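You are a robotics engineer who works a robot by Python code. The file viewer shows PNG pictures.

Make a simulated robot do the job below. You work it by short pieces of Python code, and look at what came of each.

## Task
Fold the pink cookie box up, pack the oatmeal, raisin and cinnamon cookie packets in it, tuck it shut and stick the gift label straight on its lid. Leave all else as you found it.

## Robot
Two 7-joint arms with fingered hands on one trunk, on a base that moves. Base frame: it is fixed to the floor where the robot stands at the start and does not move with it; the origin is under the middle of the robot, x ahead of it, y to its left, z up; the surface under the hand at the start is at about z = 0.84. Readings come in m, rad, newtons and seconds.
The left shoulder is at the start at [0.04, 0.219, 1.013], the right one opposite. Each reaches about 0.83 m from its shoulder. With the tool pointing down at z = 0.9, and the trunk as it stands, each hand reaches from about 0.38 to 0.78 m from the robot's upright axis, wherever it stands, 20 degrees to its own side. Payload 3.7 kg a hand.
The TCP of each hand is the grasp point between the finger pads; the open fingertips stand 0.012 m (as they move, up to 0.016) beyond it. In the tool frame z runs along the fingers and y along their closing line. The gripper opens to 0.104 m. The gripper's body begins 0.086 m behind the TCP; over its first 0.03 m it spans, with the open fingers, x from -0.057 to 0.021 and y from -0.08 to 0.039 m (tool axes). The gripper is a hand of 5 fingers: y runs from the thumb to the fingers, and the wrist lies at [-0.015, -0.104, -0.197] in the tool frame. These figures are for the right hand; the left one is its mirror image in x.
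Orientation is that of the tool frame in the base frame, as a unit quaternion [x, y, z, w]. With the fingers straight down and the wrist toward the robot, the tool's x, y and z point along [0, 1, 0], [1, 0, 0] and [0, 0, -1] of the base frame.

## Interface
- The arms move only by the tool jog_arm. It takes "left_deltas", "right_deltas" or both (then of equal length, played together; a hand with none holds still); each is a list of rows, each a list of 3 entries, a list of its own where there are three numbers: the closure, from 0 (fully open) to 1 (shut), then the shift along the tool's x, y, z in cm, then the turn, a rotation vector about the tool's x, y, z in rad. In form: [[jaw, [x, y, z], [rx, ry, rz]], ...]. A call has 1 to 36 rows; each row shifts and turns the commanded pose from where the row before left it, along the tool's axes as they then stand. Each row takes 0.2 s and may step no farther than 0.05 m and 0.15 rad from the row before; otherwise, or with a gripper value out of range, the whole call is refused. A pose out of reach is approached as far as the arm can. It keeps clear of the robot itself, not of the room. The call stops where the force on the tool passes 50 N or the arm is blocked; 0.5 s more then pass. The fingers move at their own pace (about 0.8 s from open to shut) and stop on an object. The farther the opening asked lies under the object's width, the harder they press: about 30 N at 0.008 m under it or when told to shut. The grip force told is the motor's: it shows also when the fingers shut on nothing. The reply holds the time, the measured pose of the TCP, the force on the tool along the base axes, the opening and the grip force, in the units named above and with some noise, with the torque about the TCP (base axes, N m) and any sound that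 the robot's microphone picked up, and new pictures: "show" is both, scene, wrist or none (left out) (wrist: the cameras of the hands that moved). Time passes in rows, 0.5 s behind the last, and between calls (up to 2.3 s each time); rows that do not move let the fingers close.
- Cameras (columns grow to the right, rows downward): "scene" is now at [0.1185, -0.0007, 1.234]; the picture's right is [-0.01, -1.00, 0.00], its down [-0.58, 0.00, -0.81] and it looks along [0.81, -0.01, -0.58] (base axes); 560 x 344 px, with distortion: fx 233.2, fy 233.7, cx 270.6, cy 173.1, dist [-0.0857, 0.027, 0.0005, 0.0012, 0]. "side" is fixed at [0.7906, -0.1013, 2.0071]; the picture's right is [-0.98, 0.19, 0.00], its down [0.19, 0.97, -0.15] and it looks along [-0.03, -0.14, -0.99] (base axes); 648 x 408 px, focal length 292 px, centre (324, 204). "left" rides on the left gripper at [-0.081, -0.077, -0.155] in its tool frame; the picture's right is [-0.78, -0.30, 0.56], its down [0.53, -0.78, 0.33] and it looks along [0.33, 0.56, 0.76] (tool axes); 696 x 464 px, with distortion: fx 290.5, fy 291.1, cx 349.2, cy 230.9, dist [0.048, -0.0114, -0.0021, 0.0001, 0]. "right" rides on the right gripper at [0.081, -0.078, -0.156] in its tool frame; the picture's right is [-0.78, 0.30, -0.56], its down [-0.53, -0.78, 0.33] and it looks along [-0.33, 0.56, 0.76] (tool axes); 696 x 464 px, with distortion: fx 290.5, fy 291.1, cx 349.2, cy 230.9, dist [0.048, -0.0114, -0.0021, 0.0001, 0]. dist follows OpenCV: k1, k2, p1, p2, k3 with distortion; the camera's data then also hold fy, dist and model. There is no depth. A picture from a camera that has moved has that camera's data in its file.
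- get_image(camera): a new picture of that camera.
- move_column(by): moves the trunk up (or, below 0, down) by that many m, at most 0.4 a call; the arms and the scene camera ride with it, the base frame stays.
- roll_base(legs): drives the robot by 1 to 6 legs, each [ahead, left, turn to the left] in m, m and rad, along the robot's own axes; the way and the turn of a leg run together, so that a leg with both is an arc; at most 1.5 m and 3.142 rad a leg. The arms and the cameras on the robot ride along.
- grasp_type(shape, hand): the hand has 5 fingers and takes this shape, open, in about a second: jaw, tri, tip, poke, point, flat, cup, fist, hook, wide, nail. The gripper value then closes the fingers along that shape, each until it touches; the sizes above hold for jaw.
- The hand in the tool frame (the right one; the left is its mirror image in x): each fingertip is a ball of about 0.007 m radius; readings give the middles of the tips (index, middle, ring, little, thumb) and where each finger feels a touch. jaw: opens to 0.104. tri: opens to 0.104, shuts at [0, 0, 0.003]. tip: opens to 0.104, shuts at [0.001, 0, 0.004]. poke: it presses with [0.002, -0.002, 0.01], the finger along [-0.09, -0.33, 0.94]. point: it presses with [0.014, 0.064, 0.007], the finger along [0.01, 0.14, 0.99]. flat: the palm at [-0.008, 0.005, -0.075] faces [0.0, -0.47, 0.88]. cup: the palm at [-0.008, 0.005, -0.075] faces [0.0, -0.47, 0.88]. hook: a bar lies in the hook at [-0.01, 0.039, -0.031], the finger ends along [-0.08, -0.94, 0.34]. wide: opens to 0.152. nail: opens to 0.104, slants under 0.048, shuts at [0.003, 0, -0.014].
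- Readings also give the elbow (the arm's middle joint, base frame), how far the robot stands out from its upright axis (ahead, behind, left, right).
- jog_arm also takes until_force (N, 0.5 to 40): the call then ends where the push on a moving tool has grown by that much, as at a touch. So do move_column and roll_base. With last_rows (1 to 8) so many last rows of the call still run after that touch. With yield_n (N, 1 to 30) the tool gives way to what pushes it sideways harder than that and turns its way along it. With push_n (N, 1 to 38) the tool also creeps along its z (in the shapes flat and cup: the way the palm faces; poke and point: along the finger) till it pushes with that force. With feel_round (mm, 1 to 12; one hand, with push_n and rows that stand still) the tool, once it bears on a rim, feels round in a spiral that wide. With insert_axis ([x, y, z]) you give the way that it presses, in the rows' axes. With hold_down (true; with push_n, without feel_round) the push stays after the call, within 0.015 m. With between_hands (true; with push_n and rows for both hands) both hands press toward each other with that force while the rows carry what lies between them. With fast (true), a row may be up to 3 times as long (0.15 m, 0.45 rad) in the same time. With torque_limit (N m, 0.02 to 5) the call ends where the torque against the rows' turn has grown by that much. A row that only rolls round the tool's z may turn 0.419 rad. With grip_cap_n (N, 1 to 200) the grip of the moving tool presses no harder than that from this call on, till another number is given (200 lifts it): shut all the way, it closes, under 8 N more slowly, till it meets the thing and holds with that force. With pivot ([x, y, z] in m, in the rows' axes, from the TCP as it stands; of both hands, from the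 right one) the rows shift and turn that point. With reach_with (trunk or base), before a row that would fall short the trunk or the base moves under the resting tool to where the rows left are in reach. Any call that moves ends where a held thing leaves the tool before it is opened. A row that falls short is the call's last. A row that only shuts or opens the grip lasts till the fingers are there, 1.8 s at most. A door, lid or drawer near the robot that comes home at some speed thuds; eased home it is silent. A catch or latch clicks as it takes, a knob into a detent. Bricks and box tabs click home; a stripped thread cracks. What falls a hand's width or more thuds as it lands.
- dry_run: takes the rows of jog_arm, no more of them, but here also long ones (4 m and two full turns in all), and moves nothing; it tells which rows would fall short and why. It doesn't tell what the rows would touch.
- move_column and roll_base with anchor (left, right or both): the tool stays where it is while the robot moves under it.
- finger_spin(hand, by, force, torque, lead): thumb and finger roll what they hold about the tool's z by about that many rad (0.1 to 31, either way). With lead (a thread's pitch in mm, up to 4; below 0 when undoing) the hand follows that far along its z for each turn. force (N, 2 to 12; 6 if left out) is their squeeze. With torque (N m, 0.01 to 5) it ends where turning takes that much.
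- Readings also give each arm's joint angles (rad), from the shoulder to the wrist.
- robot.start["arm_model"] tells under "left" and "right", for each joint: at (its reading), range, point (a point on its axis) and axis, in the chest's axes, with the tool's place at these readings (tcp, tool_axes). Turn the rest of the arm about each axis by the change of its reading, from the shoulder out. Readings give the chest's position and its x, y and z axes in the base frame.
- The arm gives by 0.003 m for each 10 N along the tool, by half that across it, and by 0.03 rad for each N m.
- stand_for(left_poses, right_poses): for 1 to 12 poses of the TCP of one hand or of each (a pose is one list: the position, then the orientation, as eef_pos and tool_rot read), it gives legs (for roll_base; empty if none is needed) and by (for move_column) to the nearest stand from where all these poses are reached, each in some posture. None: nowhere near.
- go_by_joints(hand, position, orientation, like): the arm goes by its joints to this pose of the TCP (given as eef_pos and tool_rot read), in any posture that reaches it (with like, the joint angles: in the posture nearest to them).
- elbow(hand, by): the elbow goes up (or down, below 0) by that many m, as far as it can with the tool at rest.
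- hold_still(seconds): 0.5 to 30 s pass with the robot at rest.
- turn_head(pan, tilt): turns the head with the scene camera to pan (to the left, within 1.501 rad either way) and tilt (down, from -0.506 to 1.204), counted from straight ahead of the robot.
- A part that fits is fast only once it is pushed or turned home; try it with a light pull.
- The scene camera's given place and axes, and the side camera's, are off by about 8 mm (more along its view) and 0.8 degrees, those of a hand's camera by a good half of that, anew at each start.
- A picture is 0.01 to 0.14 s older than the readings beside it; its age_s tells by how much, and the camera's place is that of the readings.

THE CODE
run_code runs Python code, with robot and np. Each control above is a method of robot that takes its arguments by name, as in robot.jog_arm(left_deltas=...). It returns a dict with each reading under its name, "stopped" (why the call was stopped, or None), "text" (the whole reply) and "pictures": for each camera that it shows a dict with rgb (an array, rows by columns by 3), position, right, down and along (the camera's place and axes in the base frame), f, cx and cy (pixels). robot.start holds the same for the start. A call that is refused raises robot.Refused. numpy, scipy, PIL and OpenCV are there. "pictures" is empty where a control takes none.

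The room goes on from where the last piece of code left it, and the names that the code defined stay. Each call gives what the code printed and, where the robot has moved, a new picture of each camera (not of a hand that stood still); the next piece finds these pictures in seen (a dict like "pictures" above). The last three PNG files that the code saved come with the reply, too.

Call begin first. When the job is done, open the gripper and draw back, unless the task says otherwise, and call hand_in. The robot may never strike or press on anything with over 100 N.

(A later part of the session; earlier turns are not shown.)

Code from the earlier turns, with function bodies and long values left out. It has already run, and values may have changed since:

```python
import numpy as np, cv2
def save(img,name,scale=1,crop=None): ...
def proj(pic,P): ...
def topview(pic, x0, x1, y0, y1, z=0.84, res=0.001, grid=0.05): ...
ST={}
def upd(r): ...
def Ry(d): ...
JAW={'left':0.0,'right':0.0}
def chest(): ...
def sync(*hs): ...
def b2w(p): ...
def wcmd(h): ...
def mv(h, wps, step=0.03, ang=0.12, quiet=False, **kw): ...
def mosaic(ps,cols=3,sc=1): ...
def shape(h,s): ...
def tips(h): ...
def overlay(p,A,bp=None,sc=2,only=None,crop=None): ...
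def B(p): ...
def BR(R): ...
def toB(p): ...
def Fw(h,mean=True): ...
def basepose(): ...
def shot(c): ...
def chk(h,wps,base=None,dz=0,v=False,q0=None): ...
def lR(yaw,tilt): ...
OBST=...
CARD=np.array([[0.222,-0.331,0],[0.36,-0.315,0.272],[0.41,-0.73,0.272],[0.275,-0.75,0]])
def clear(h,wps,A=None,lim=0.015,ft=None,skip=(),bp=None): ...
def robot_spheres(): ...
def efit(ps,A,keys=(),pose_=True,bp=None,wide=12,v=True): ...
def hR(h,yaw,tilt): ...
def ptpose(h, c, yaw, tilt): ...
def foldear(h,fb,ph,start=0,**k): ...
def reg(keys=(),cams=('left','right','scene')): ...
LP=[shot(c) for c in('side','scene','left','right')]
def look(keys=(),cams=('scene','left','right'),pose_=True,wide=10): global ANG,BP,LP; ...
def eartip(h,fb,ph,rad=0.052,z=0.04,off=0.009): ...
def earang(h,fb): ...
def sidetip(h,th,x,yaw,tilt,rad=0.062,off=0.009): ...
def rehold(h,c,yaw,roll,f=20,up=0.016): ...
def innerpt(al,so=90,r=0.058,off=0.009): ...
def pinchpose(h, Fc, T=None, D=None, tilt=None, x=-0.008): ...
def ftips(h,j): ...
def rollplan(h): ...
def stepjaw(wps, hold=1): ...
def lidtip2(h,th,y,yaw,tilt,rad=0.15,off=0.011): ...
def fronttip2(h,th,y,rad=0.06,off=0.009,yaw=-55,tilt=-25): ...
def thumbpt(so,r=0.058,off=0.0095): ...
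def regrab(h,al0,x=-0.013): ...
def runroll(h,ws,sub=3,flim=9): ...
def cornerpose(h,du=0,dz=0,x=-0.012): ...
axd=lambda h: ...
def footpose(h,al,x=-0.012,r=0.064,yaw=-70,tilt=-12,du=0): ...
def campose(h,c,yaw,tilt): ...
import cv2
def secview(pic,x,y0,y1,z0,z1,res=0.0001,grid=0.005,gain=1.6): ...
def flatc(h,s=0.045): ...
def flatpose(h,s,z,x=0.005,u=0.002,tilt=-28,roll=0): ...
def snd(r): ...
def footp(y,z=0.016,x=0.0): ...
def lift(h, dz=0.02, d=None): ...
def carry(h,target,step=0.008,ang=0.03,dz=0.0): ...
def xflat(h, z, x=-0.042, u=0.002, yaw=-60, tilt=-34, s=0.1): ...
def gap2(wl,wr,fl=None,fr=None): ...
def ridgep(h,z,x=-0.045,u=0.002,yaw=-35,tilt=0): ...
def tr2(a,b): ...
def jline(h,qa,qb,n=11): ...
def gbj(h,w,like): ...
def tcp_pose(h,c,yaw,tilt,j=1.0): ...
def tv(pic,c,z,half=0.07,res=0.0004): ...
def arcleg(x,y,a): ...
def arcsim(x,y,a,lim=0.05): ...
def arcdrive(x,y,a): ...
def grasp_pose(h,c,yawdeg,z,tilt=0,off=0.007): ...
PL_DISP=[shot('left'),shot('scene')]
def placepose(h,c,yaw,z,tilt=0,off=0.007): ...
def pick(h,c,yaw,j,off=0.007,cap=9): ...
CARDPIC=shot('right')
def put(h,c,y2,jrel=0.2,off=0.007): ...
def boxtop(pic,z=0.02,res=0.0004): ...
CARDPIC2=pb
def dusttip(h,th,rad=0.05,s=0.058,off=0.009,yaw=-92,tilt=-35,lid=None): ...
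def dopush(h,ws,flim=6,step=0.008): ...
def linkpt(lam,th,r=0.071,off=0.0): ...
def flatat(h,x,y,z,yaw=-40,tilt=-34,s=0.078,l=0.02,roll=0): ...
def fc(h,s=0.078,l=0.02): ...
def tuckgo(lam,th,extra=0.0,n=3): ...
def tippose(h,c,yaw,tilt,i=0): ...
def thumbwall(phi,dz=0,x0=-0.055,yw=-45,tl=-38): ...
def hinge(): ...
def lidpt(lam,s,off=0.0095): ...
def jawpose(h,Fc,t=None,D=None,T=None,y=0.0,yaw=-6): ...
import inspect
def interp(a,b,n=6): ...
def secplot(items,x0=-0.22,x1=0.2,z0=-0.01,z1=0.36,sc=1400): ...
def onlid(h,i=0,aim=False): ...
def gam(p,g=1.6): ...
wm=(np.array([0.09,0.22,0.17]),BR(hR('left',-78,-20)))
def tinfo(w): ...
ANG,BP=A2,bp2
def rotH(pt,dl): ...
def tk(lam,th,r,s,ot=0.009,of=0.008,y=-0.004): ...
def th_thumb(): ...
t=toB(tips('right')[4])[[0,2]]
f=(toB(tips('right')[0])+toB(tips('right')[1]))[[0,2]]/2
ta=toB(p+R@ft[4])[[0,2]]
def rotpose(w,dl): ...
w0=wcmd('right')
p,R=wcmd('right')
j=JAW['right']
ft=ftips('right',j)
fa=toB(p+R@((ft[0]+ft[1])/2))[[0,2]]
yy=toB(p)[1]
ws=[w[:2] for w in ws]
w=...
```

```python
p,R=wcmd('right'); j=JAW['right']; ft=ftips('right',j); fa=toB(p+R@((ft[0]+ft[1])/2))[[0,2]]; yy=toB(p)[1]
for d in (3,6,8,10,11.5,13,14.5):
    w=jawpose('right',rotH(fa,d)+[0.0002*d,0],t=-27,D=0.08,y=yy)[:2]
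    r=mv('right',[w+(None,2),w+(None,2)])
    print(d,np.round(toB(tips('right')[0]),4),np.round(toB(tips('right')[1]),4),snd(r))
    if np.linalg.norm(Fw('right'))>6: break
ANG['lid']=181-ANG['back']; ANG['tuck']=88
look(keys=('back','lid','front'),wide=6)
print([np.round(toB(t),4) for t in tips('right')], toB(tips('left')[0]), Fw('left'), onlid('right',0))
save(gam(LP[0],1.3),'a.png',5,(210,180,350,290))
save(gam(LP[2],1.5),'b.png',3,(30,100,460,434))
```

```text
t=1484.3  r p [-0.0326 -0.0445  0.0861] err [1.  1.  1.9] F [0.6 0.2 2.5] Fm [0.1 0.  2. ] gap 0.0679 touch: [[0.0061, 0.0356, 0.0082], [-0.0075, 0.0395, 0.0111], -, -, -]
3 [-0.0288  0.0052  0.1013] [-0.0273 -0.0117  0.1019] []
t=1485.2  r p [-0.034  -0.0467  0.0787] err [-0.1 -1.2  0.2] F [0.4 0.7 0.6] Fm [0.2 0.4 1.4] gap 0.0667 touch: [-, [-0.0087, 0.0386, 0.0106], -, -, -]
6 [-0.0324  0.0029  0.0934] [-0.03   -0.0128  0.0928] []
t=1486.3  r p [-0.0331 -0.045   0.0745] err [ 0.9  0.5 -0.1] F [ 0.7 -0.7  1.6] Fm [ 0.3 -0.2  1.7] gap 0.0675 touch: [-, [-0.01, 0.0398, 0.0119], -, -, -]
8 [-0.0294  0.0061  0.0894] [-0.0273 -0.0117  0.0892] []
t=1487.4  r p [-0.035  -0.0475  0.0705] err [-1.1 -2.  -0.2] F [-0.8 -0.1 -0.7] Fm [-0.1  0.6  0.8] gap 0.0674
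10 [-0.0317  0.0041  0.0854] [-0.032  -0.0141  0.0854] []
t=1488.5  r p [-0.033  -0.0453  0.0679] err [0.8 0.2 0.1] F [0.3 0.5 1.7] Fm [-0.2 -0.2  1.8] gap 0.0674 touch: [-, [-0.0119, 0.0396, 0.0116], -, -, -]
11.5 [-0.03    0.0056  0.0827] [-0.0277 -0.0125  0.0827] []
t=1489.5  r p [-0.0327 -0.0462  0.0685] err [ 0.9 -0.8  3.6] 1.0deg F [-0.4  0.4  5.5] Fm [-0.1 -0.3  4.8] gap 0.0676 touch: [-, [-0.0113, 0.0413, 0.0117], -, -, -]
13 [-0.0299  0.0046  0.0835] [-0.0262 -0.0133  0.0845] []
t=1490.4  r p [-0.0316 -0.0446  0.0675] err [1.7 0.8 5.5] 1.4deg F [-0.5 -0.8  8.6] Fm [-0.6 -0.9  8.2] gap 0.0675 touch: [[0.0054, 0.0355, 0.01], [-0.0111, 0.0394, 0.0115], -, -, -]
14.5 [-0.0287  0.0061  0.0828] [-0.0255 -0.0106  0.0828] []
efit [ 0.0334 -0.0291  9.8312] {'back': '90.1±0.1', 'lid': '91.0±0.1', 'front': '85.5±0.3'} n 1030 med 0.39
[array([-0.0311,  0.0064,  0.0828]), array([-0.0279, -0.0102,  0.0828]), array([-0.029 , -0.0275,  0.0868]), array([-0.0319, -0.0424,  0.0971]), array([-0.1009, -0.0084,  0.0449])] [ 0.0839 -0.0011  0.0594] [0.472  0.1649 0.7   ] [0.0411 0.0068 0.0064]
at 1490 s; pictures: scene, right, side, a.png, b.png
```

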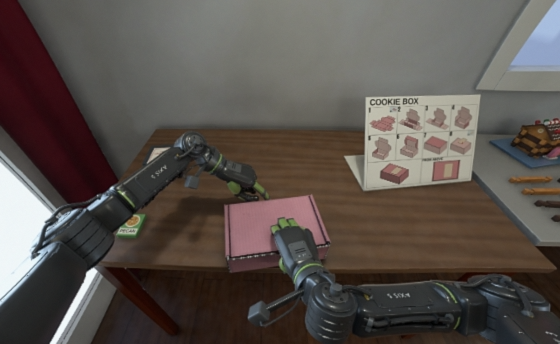

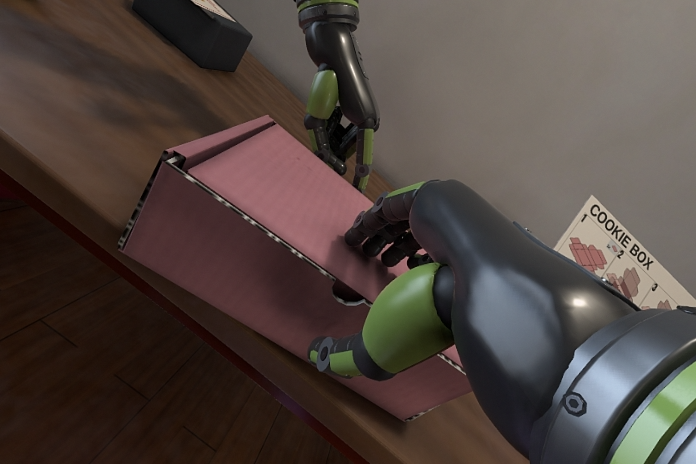

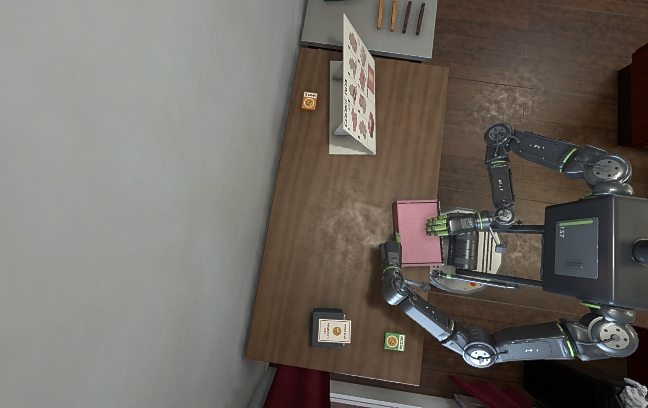

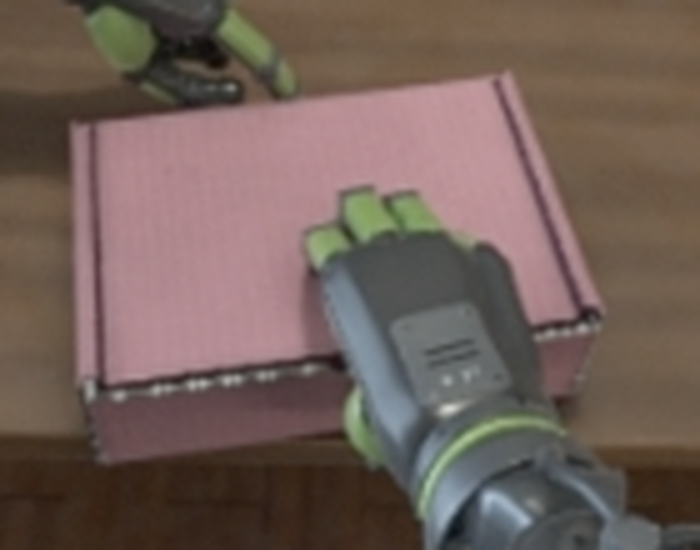

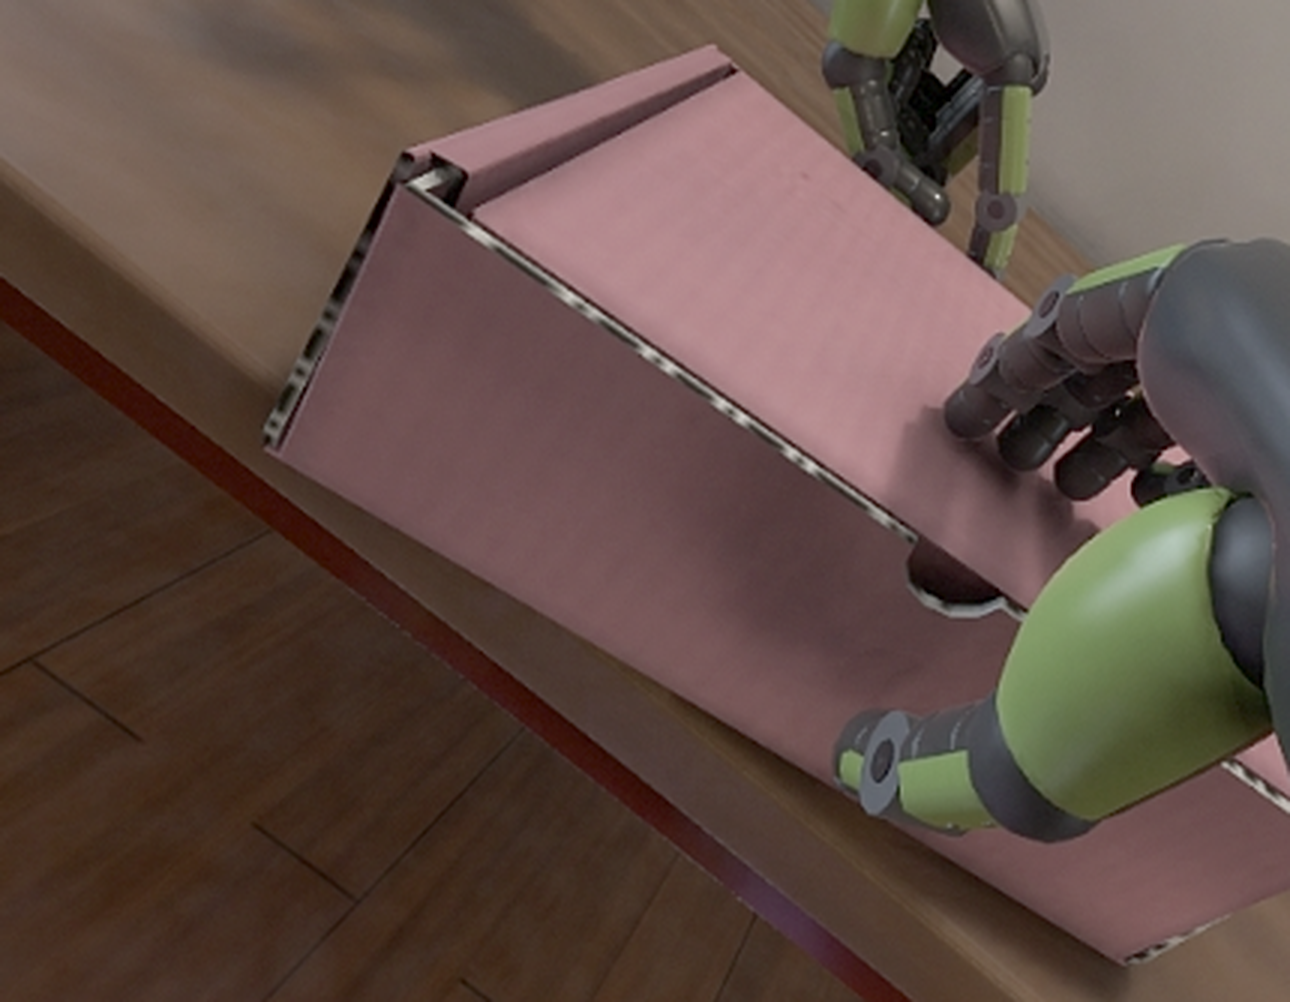

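```python
r=upd(robot.hold_still(seconds=3))
p,R=wcmd('right'); r=mv('right',[(p+[0,0,0.012],R,None,4),(p+[-0.005,0,0.04],R)],step=0.008)
print(snd(r))
r=upd(robot.hold_still(seconds=2))
ANG['lid']=179-ANG['back']
look(keys=('back','lid','front'),wide=6)
save(gam(LP[0],1.3),'a.png',5,(210,180,350,290))
save(gam(LP[2],1.5),'b.png',3,(30,130,460,464))
save(gam(LP[1],1.3),'c.png',2,(250,0,696,400))
```

```text
t=1495.4  r p [-0.0378 -0.0458  0.1018] err [ 0.5 -0.4 -0.2] F [ 0.3  0.1 -0.4] gap 0.0672
[]
efit [ 0.033  -0.029   9.7585] {'back': '89.8±0.1', 'lid': '91.1±0.1', 'front': '87.1±0.3'} n 1025 med 0.38
at 1497 s; pictures: scene, right, side, a.png, b.png, c.png
```

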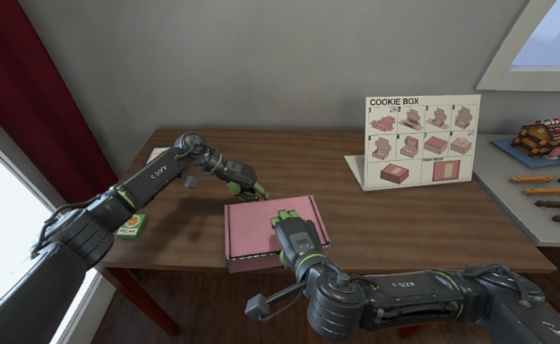

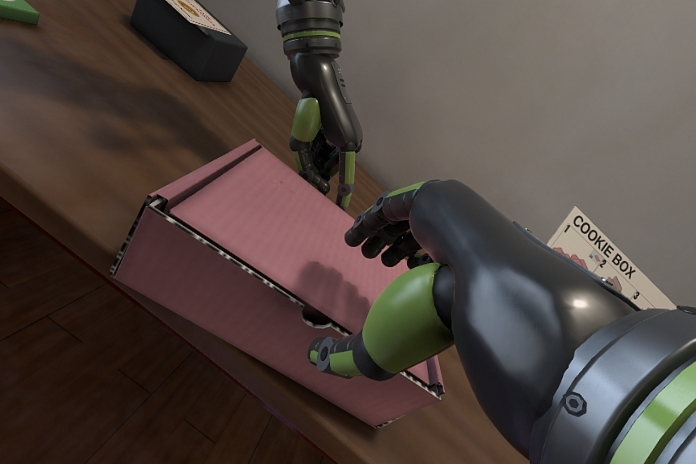

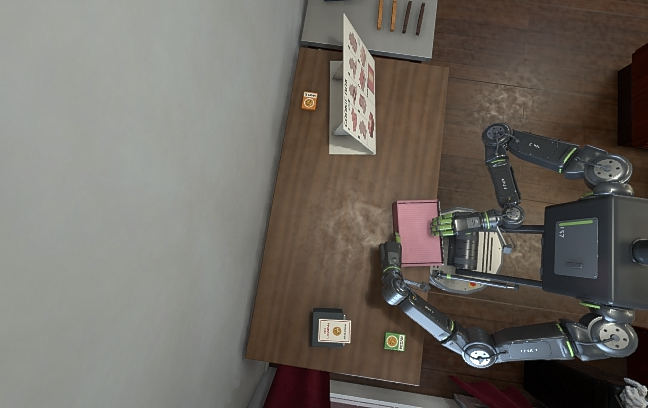

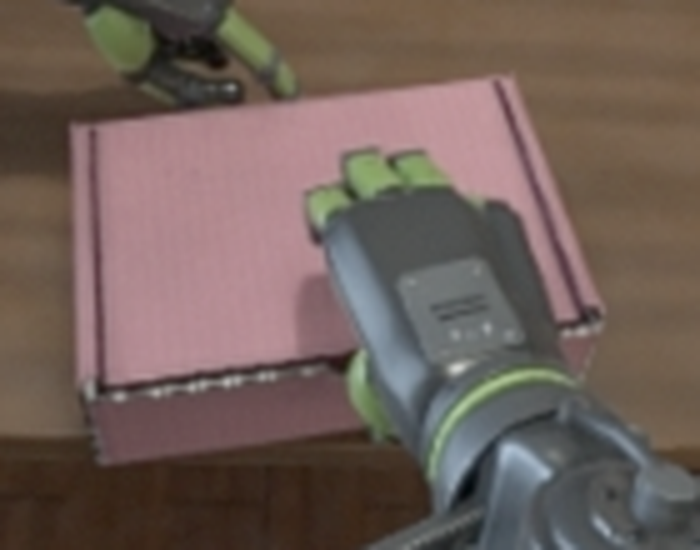

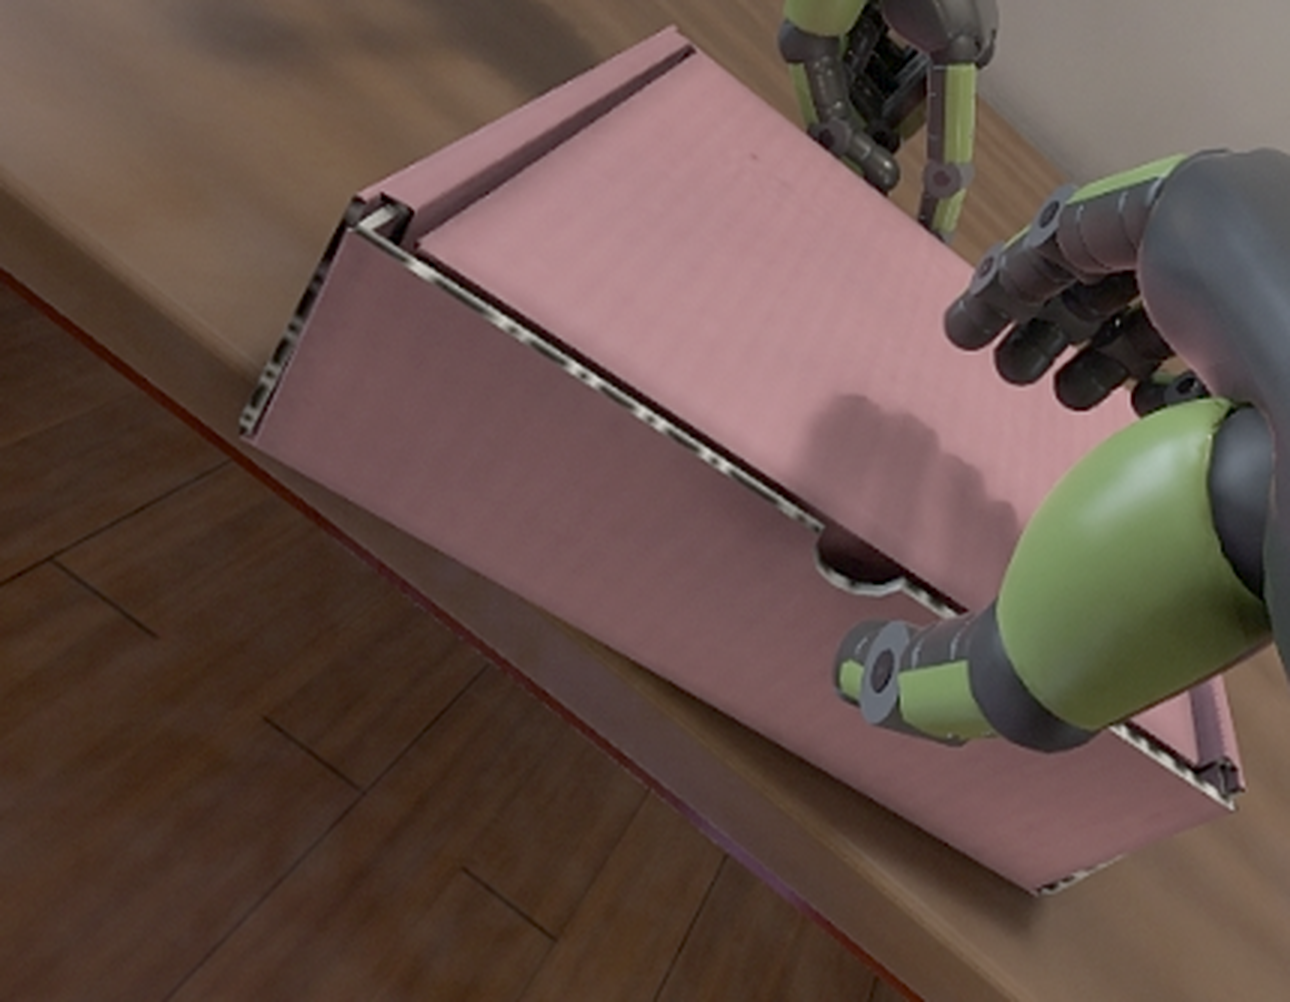

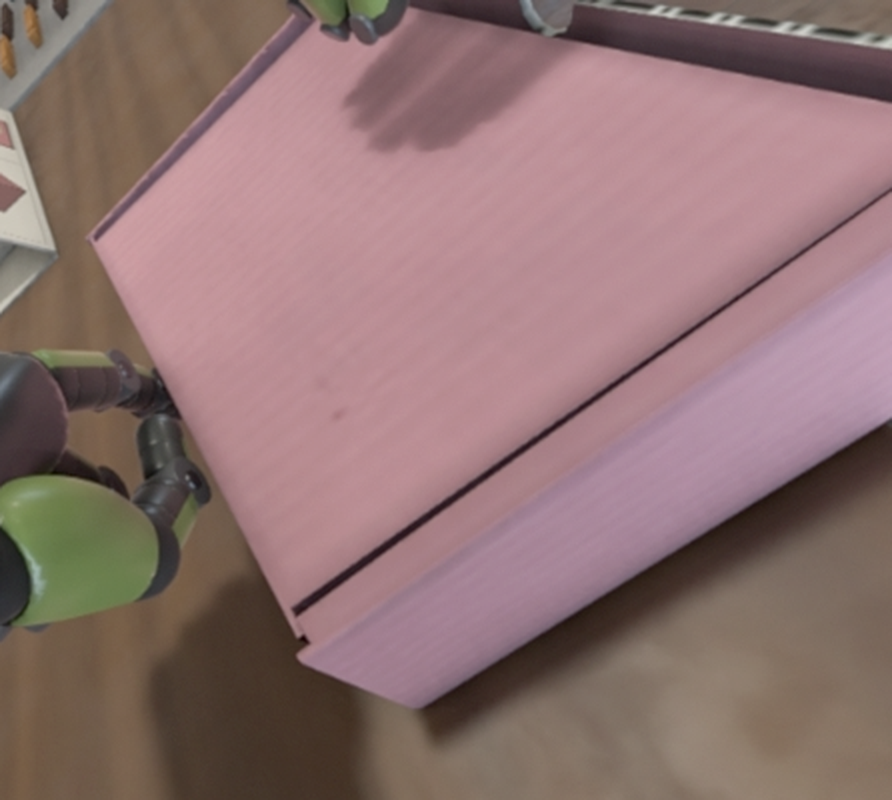

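```python
p,R=wcmd('left'); r=mv('left',[(p+[0.02,0.003,0.005],R),(p+[0.025,0.004,0.09],R)],step=0.012)
r=mv('left',[wm],step=0.025,ang=0.1)
# right thumb to the front wall, a little left of the middle so the box turns square
print(tinfo(wcmd('right')+(JAW['right'],)))
def thumbat(x,y,z,t=-35,yaw=-6,j=0.0):
    R=BR(hR('right',yaw,t)); return (B((x,y,z))-R@ftips('right',j)[4],R,j)
w1=thumbat(-0.105,0.02,0.075); w2=thumbat(-0.10,0.02,0.035); w3=thumbat(-0.04,0.02,0.035)
print(chk('right',[w1,w2,w3])); clear('right',[w1,w2],ft=ftips('right',0),lim=0.03)
```

```text
t=1499.9  l p [0.1529 0.0484 0.1411] err [-1.  -0.6  0.3] F [-0.1 -0.7  0.5] gap 0.0001
t=1502.1  l p [0.09   0.2194 0.173 ] err [-0.  -0.6  3. ] F [-0.   0.1 -0.1] gap 0.0001
tilt -27 jaw 0.37
0.20(j4) 0.29(j4) 0.46(j4)
r clear: front 13mm thumb@1, lid 15mm middle@1, tuck 19mm thumb@1
at 1502 s; pictures: scene, left, side
```

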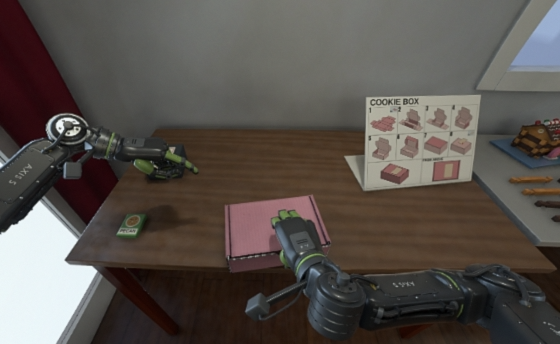

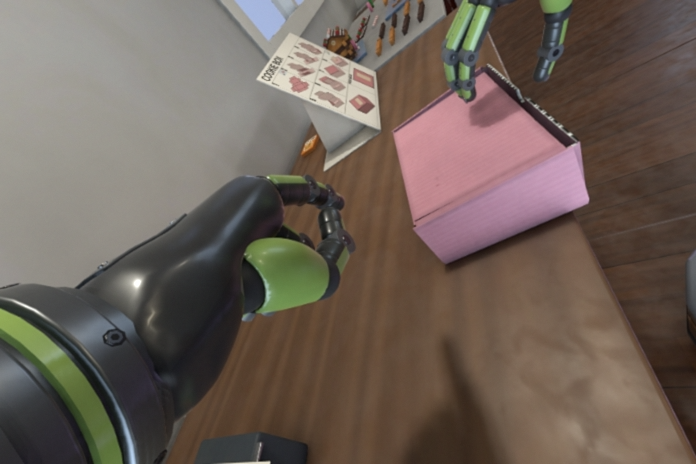

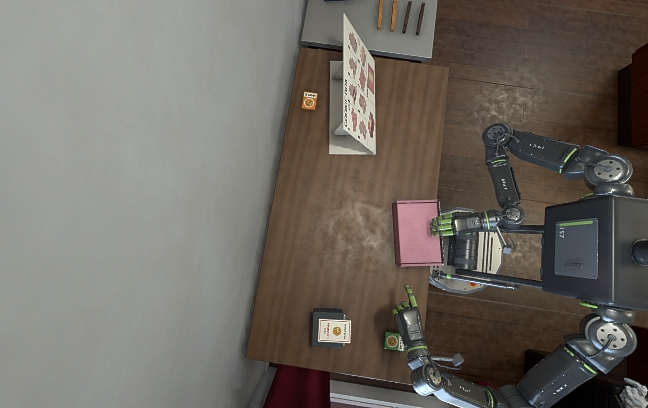

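```python
w1=thumbat(-0.105,0.012,0.075); w2=thumbat(-0.10,0.012,0.038); w3=thumbat(-0.048,0.012,0.038)
r=mv('right',[w1+(4,),w2],step=0.012)
r=mv('right',[w3],step=0.004)
print(snd(r))
p,R=wcmd('right'); r=mv('right',[(p+[-0.025,0,0.0],R),(p+[-0.04,-0.03,0.10],R)],step=0.015)
BP=BP+np.array([0.038,0.006,-3]); look(keys=('back','lid','front'),wide=14)
save(overlay(LP[0],ANG,sc=3,crop=(170,130,400,290)),'a.png')
save(overlay(LP[1],ANG,sc=1.5),'b.png')
save(overlay(LP[2],ANG,sc=1.5),'c.png')
```

```text
t=1504.2  r p [-0.0213 -0.0225  0.0734] err [ 0.1 -1.5 -0.7] F [-0.5 -0.3 -0.3] gap 0.0969
t=1507.8  r p [ 0.0308 -0.011   0.0759] err [1.  1.3 1.8] F [-0.2  0.3  0.6] gap 0.0952 touch: [-, -, -, -, [-0.0014, -0.0531, 0.0047]]
[]
t=1510.5  r p [-0.0078 -0.0432  0.1754] err [ 2.3 -0.9  1.3] F [-0.3 -0.1  1.1] gap 0.1031
efit [ 0.0735 -0.022   6.7922] {'back': '91.1±0.1', 'lid': '90.5±0.2', 'front': '86.8±0.1'} n 1066 med 0.45
at 1510 s; pictures: scene, right, side, a.png, b.png, c.png
```

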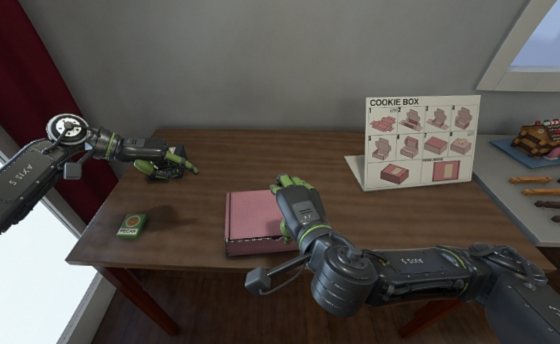

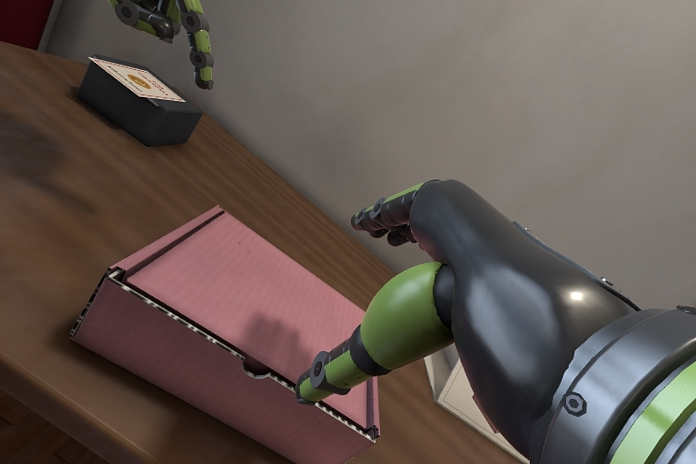

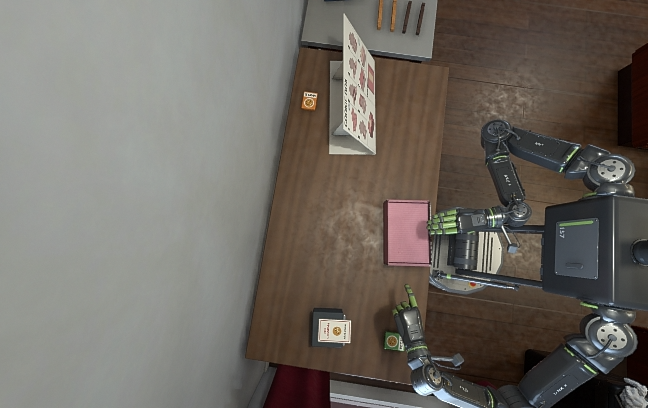

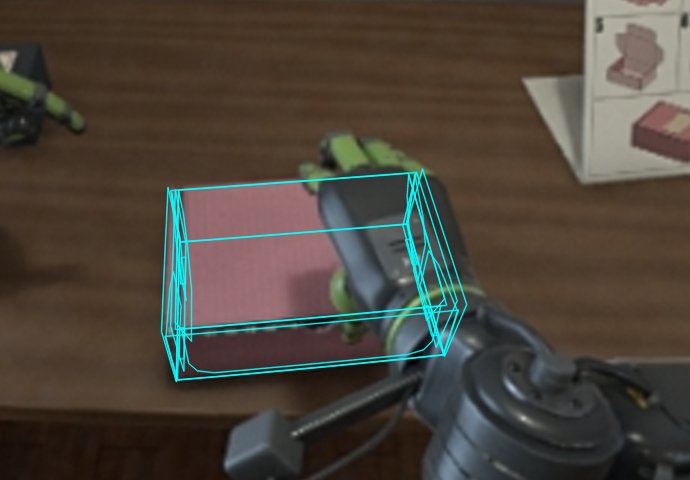

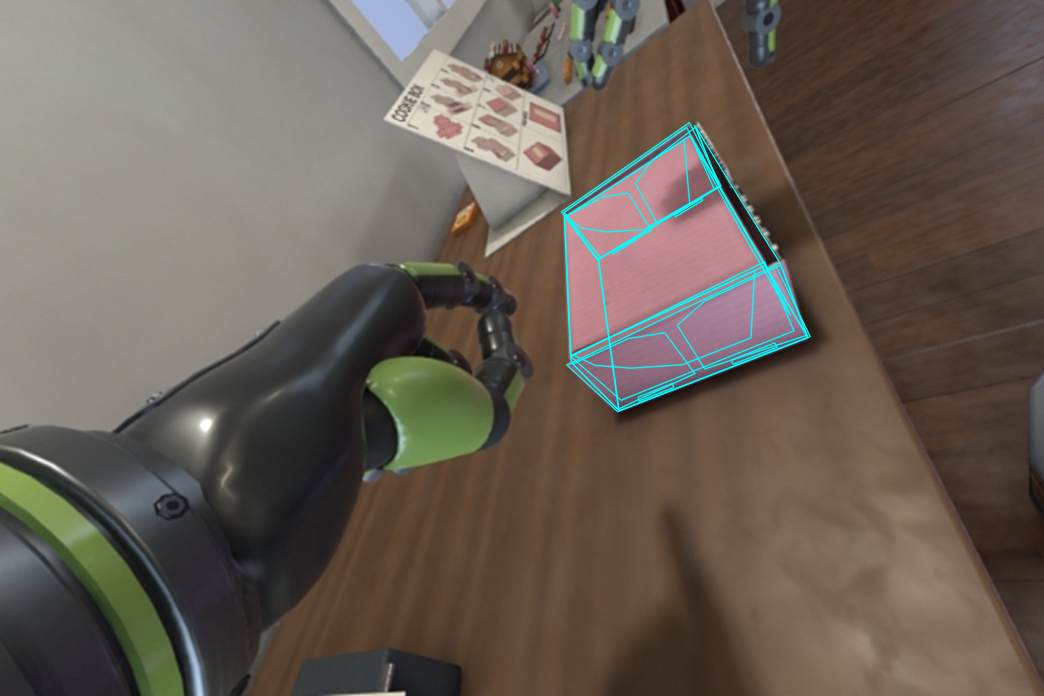

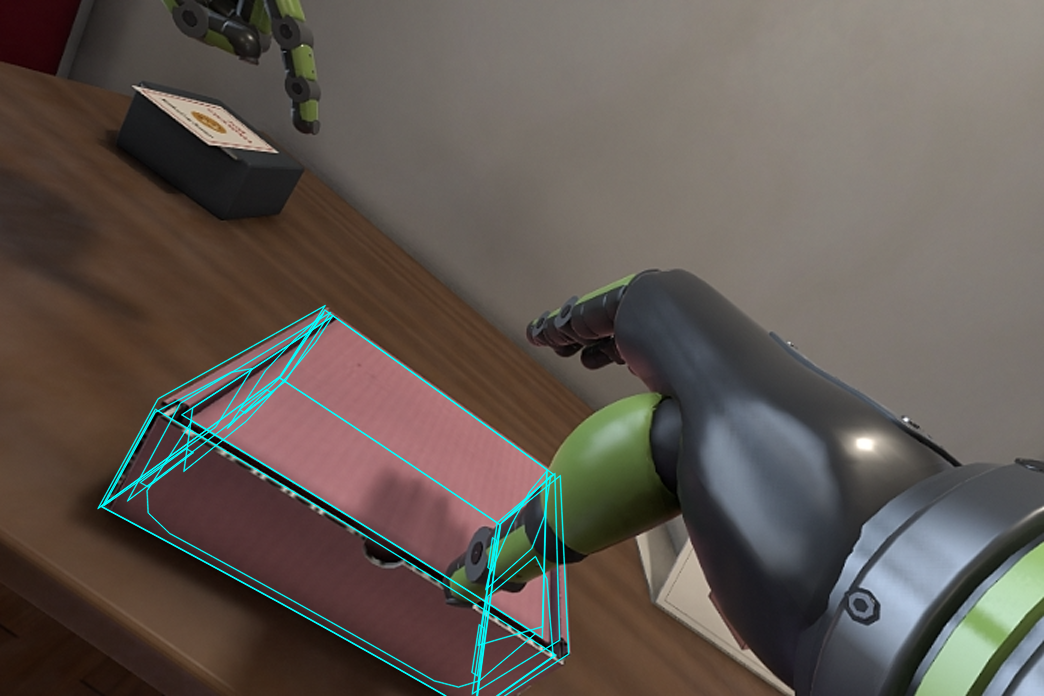

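```python
print(type(PL_DISP), len(PL_DISP) if isinstance(PL_DISP,(list,tuple)) else '')
pp=PL_DISP if isinstance(PL_DISP,(list,tuple)) else [PL_DISP]
save(mosaic([p['rgb'] for p in pp if p['rgb'].shape==pp[0]['rgb'].shape][:4],2),'a.png')
save(CARDPIC,'b.png',1.6); save(CARDPIC2,'c.png',1.6)
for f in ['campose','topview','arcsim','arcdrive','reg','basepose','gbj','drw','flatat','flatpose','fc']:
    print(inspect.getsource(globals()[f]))
```

```text
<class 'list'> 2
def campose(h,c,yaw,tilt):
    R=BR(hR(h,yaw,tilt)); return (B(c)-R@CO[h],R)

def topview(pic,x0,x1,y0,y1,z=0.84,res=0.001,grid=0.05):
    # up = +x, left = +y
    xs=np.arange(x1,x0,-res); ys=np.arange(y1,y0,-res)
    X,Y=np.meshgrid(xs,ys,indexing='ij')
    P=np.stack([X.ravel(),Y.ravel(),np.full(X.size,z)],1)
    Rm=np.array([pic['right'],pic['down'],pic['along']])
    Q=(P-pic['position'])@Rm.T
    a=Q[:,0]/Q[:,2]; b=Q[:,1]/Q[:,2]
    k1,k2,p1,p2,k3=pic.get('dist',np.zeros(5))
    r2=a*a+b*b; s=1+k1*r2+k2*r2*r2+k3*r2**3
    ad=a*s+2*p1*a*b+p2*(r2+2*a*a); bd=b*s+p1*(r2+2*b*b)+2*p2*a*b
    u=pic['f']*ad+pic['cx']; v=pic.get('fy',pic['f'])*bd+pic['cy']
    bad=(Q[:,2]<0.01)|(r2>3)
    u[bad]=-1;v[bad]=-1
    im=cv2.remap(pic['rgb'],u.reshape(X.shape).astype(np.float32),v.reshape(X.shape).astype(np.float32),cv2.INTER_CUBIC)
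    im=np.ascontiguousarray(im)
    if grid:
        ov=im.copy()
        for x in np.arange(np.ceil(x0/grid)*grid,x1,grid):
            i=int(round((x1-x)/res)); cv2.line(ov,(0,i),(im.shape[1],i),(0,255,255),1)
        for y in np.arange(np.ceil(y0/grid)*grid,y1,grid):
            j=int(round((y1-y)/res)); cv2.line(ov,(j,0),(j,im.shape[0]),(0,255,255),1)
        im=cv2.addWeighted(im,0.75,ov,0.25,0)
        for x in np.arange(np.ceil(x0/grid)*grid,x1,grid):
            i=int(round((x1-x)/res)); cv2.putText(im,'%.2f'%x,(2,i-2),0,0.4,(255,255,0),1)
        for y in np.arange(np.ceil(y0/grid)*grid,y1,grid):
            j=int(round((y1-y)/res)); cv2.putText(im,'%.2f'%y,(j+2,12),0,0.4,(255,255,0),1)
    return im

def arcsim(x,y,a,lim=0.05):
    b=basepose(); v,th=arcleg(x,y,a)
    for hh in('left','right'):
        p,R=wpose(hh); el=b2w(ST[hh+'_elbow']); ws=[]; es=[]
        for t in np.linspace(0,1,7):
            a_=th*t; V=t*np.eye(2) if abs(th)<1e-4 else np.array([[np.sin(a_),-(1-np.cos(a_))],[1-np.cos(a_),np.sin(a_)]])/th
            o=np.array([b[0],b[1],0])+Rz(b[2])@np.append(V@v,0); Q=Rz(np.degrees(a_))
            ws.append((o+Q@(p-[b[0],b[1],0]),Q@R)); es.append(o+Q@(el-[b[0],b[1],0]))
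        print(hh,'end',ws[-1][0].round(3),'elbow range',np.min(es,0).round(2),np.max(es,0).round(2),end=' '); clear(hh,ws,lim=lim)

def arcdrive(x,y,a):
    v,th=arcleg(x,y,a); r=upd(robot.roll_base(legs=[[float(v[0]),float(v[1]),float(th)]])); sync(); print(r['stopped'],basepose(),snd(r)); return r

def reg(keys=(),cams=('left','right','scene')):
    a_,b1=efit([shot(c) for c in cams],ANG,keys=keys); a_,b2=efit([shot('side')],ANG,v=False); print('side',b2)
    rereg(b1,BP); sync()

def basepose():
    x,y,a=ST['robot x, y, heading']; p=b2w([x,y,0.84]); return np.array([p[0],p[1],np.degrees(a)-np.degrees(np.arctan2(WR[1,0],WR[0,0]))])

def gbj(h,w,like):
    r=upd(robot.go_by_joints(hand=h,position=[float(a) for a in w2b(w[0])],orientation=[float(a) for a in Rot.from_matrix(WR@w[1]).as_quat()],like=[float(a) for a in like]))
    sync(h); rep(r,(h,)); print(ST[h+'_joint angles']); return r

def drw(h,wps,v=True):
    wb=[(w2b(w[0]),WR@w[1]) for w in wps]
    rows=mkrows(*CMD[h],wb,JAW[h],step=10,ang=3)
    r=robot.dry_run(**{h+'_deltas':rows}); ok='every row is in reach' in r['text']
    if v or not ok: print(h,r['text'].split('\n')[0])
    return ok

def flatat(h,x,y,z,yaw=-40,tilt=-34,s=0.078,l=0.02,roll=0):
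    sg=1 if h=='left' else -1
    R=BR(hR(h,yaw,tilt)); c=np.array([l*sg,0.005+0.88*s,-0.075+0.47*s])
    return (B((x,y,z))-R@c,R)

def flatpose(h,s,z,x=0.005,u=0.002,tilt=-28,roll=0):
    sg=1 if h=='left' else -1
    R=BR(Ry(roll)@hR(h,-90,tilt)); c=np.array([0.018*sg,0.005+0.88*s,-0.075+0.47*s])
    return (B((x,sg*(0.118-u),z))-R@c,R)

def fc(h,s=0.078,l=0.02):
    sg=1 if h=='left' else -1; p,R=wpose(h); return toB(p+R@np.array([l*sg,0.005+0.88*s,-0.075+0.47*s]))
at 1510 s; pictures: a.png, b.png, c.png
```

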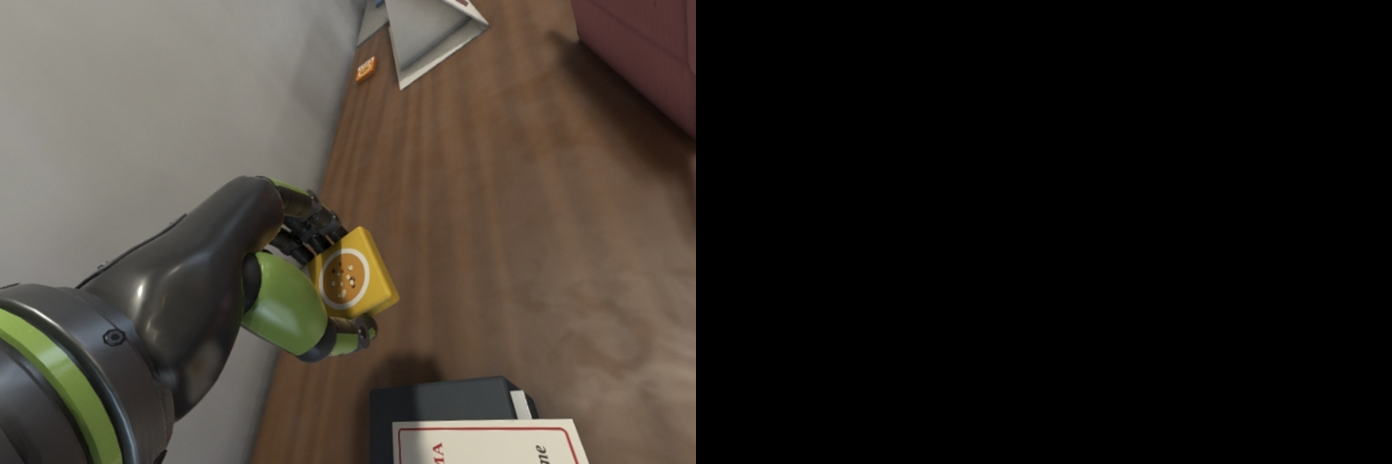

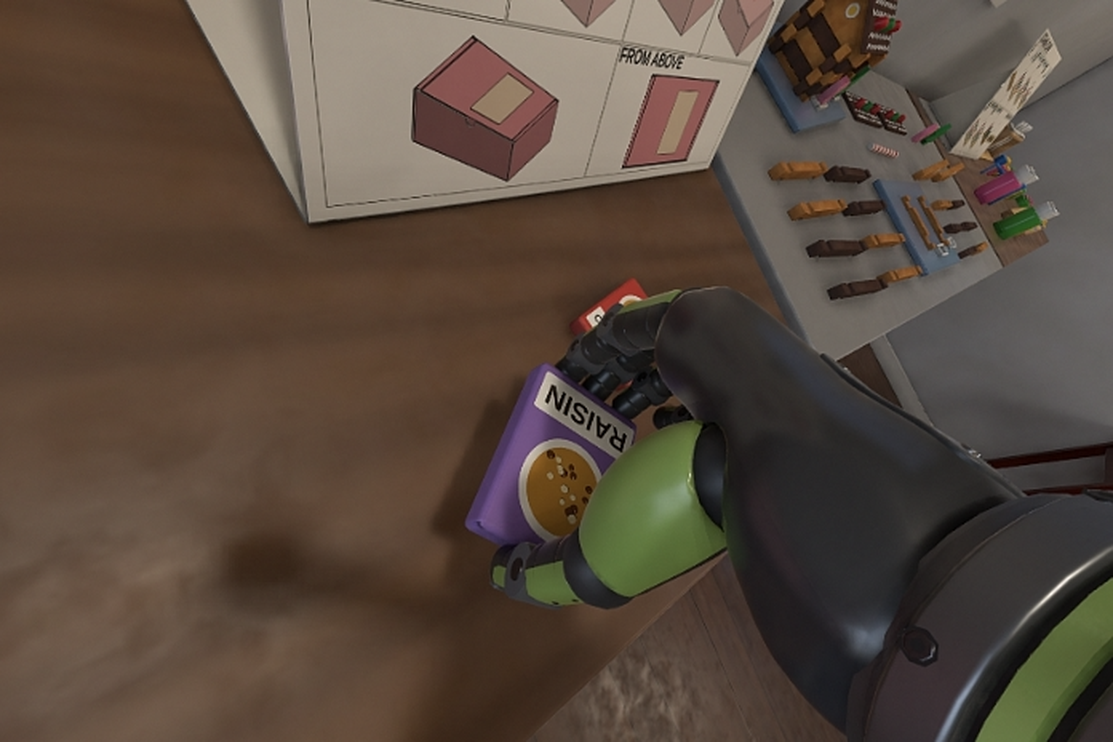

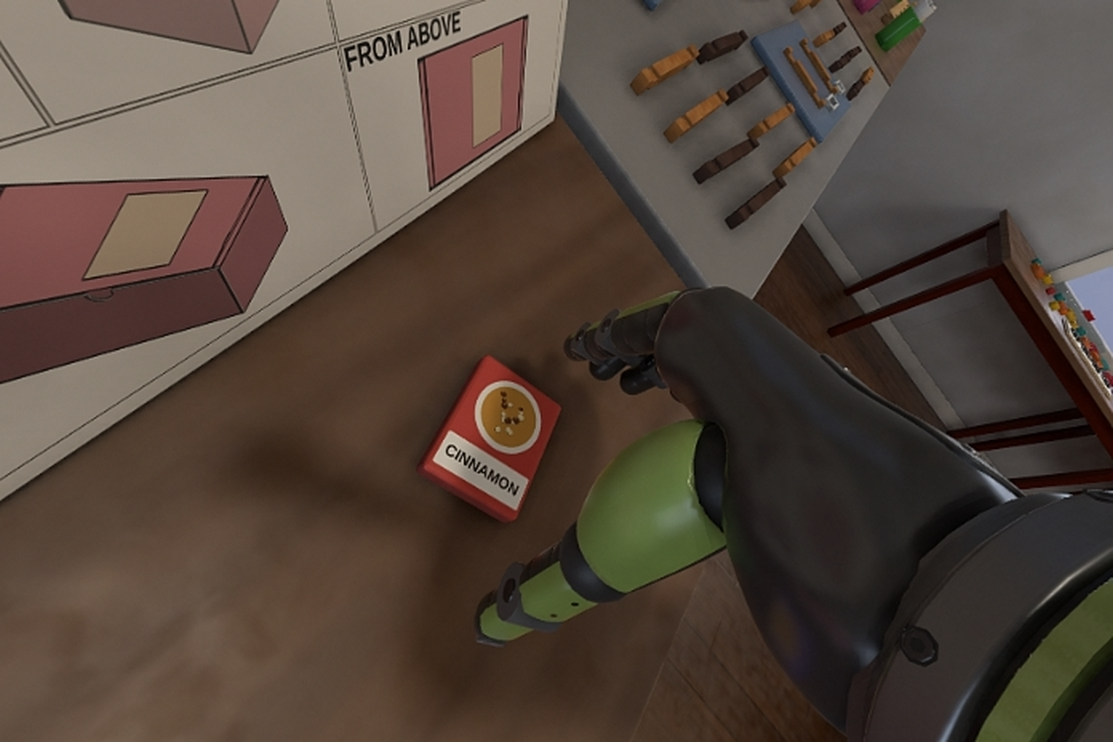

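```python
print(np.round(CARD,3))
def planeview(pic,o,ex,ey,u0,u1,v0,v1,res):
    us=np.arange(u0,u1,res); vs=np.arange(v1,v0,-res); U,V=np.meshgrid(us,vs)
    P=o+U.reshape(-1,1)*ex+V.reshape(-1,1)*ey
    uv=np.array(proj(pic,P)).reshape(U.shape+(2,)).astype(np.float32)
    return cv2.remap(pic['rgb'],uv[...,0],uv[...,1],cv2.INTER_CUBIC)
Cc=np.array(CARD); i0=np.argmin(Cc[:,2]-0.01*Cc[:,1]); 
lo=Cc[np.argsort(Cc[:,2])[:2]]; hi=Cc[np.argsort(Cc[:,2])[2:]]
o=lo[np.argmax(lo[:,1])]; ex=lo[np.argmin(lo[:,1])]-o; Wd=np.linalg.norm(ex); ex/=Wd; ey=hi[np.argmax(hi[:,1])]-o; ey-=ex*(ey@ex); ey/=np.linalg.norm(ey)
print(Wd)
a=planeview(CARDPIC2,o,ex,ey,0.0,Wd+0.02,-0.02,0.14,0.00035); b=planeview(CARDPIC,o,ex,ey,0.0,Wd+0.02,-0.02,0.14,0.00035)
save(np.vstack([a,b]),'a.png')
```

```text
[[ 0.222 -0.331  0.   ]
 [ 0.36  -0.315  0.272]
 [ 0.41  -0.73   0.272]
 [ 0.275 -0.75   0.   ]]
0.42233872661644467
at 1510 s; pictures: a.png
```

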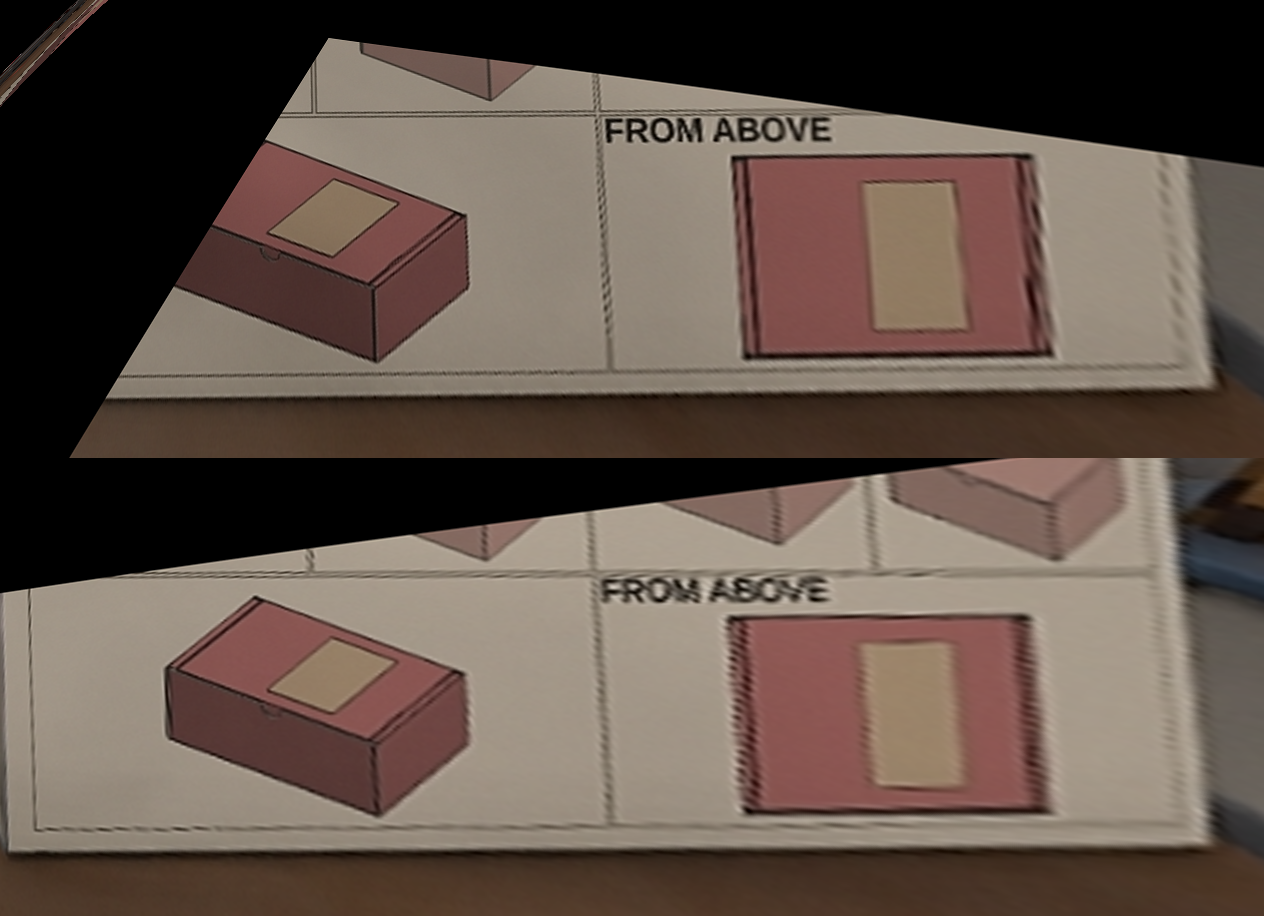

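```python
print(basepose(), b2w(chest()[0]), ST['left_joint angles'], OBST)
pl,Rl=wcmd('left')
for yaw in (5,-10,-25):
  for tilt in (-50,-60):
    w=(np.array([0.247,0.355,0.076]),lR(yaw,tilt)); wp=(w[0]+[-0.08,0,0.06],w[1])
    print(yaw,tilt,chk('left',interp((pl,Rl),wp,4)+[w],v=False),end=' '); clear('left',[w],ft=ftips('left',0.7),lim=0.04)
w=(np.array([0.247,0.355,0.076]),lR(5,-58)); wp=(w[0]+[-0.08,0,0.06],w[1]); print(chk('left',interp((pl,Rl),wp,4)+[w],v=True))
```

```text
[-0.4371 -0.032   0.1729] [-0.4358 -0.0274  0.3545] [1.007, 0.963, -0.785, 1.417, -1.117, 1.248, 2.117] {'disp': ((0.315, 0.36, 0.038), (0.078, 0.068, 0.04), 5), 'pecan': ((0.066, 0.39, 0.01), (0.04, 0.03, 0.011), 3), 'table': ((0.28, -0.115, -0.03), (0.325, 0.645, 0.029), 0), 'pk': ((np.float64(0.05001959972915888), np.float64(-0.029195476816919592), np.float64(0.011)), (0.042, 0.086, 0.009), np.float64(4.94707421612623))}
5 -50 0.88(j6) 0.90(j4) 0.75(j4) 0.74(j4) 1.09(j2) l clear: disp -5mm thumb@0
5 -60 0.88(j6) 0.89(j4) 0.77(j4) 0.81(j4) 0.72(j2) l clear: disp -8mm thumb@0, pecan 11mm wrist@0, table 33mm wrist@0
-10 -50 0.88(j6) 0.99(j4) 0.90(j4) 0.88(j4) 1.10(j4) l clear: disp -5mm thumb@0
-10 -60 0.88(j6) 0.98(j4) 0.92(j4) 0.95(j4) 1.00(j4) l clear: disp -9mm thumb@0, pecan 11mm wrist@0, table 33mm wrist@0
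-25 -50 0.88(j6) 1.08(j4) 1.07(j4) 1.11(j4) 0.78(j4) l clear: disp -6mm thumb@0
-25 -60 0.88(j6) 1.08(j4) 1.10(j4) 1.18(j4) 0.63(j4) l clear: disp -10mm thumb@0, pecan 24mm wrist@0, table 33mm wrist@0
[ 1.19  1.03 -1.1   1.4  -0.93  1.13  2.02] elbow [-0.23  0.45  0.3 ] wrist [0.06 0.38 0.32]
[ 1.05  1.26 -1.19  1.62 -0.74  0.5   1.94] elbow [-0.29  0.49  0.3 ] wrist [-0.01  0.41  0.27]
[ 0.45  1.22 -0.67  1.75 -0.34 -0.04  1.47] elbow [-0.33  0.49  0.25] wrist [-0.06  0.39  0.21]
[ 0.14  0.71 -0.14  1.72 -0.6  -0.3   1.29] elbow [-0.34  0.4   0.12] wrist [-0.06  0.35  0.15]
[ 0.39  0.38 -0.    1.23 -0.8   0.04  1.15] elbow [-0.27  0.31  0.09] wrist [0.02 0.35 0.09]
0.88(j6) 0.89(j4) 0.76(j4) 0.79(j4) 0.78(j2)
at 1510 s; pictures: none, as the robot has not moved
```

```python
r=shape('left','jaw'); sync('left')
wp=(np.array([0.16,0.36,0.17]),lR(5,-42))
path=interp(wcmd('left'),wp,6); clear('left',path,lim=0.05); print(chk('left',path))
r=mv('left',[wp],step=0.025,ang=0.1)
P1=shot('left'); print(P1['position'],ST['left_joint angles'])
save(P1,'a.png',1.6)
save(topview(P1,0.20,0.42,0.26,0.46,z=0.075,res=0.00025,grid=0.02),'b.png')
```

```text
l clear: ok
0.88(j6) 0.90(j7) 0.76(j7) 0.30(j3) 0.68(j4) 0.66(j4)
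t=1515.5  l p [0.1583 0.3605 0.1681] err [-1.7  0.5 -1.9] F [ 0.3  0.3 -0.4] gap 0.0985
[-0.0031  0.2588  0.2339] [0.321, 0.333, 0.295, 1.861, -2.707, 0.887, 3.019]
at 1516 s; pictures: scene, left, side, a.png, b.png
```

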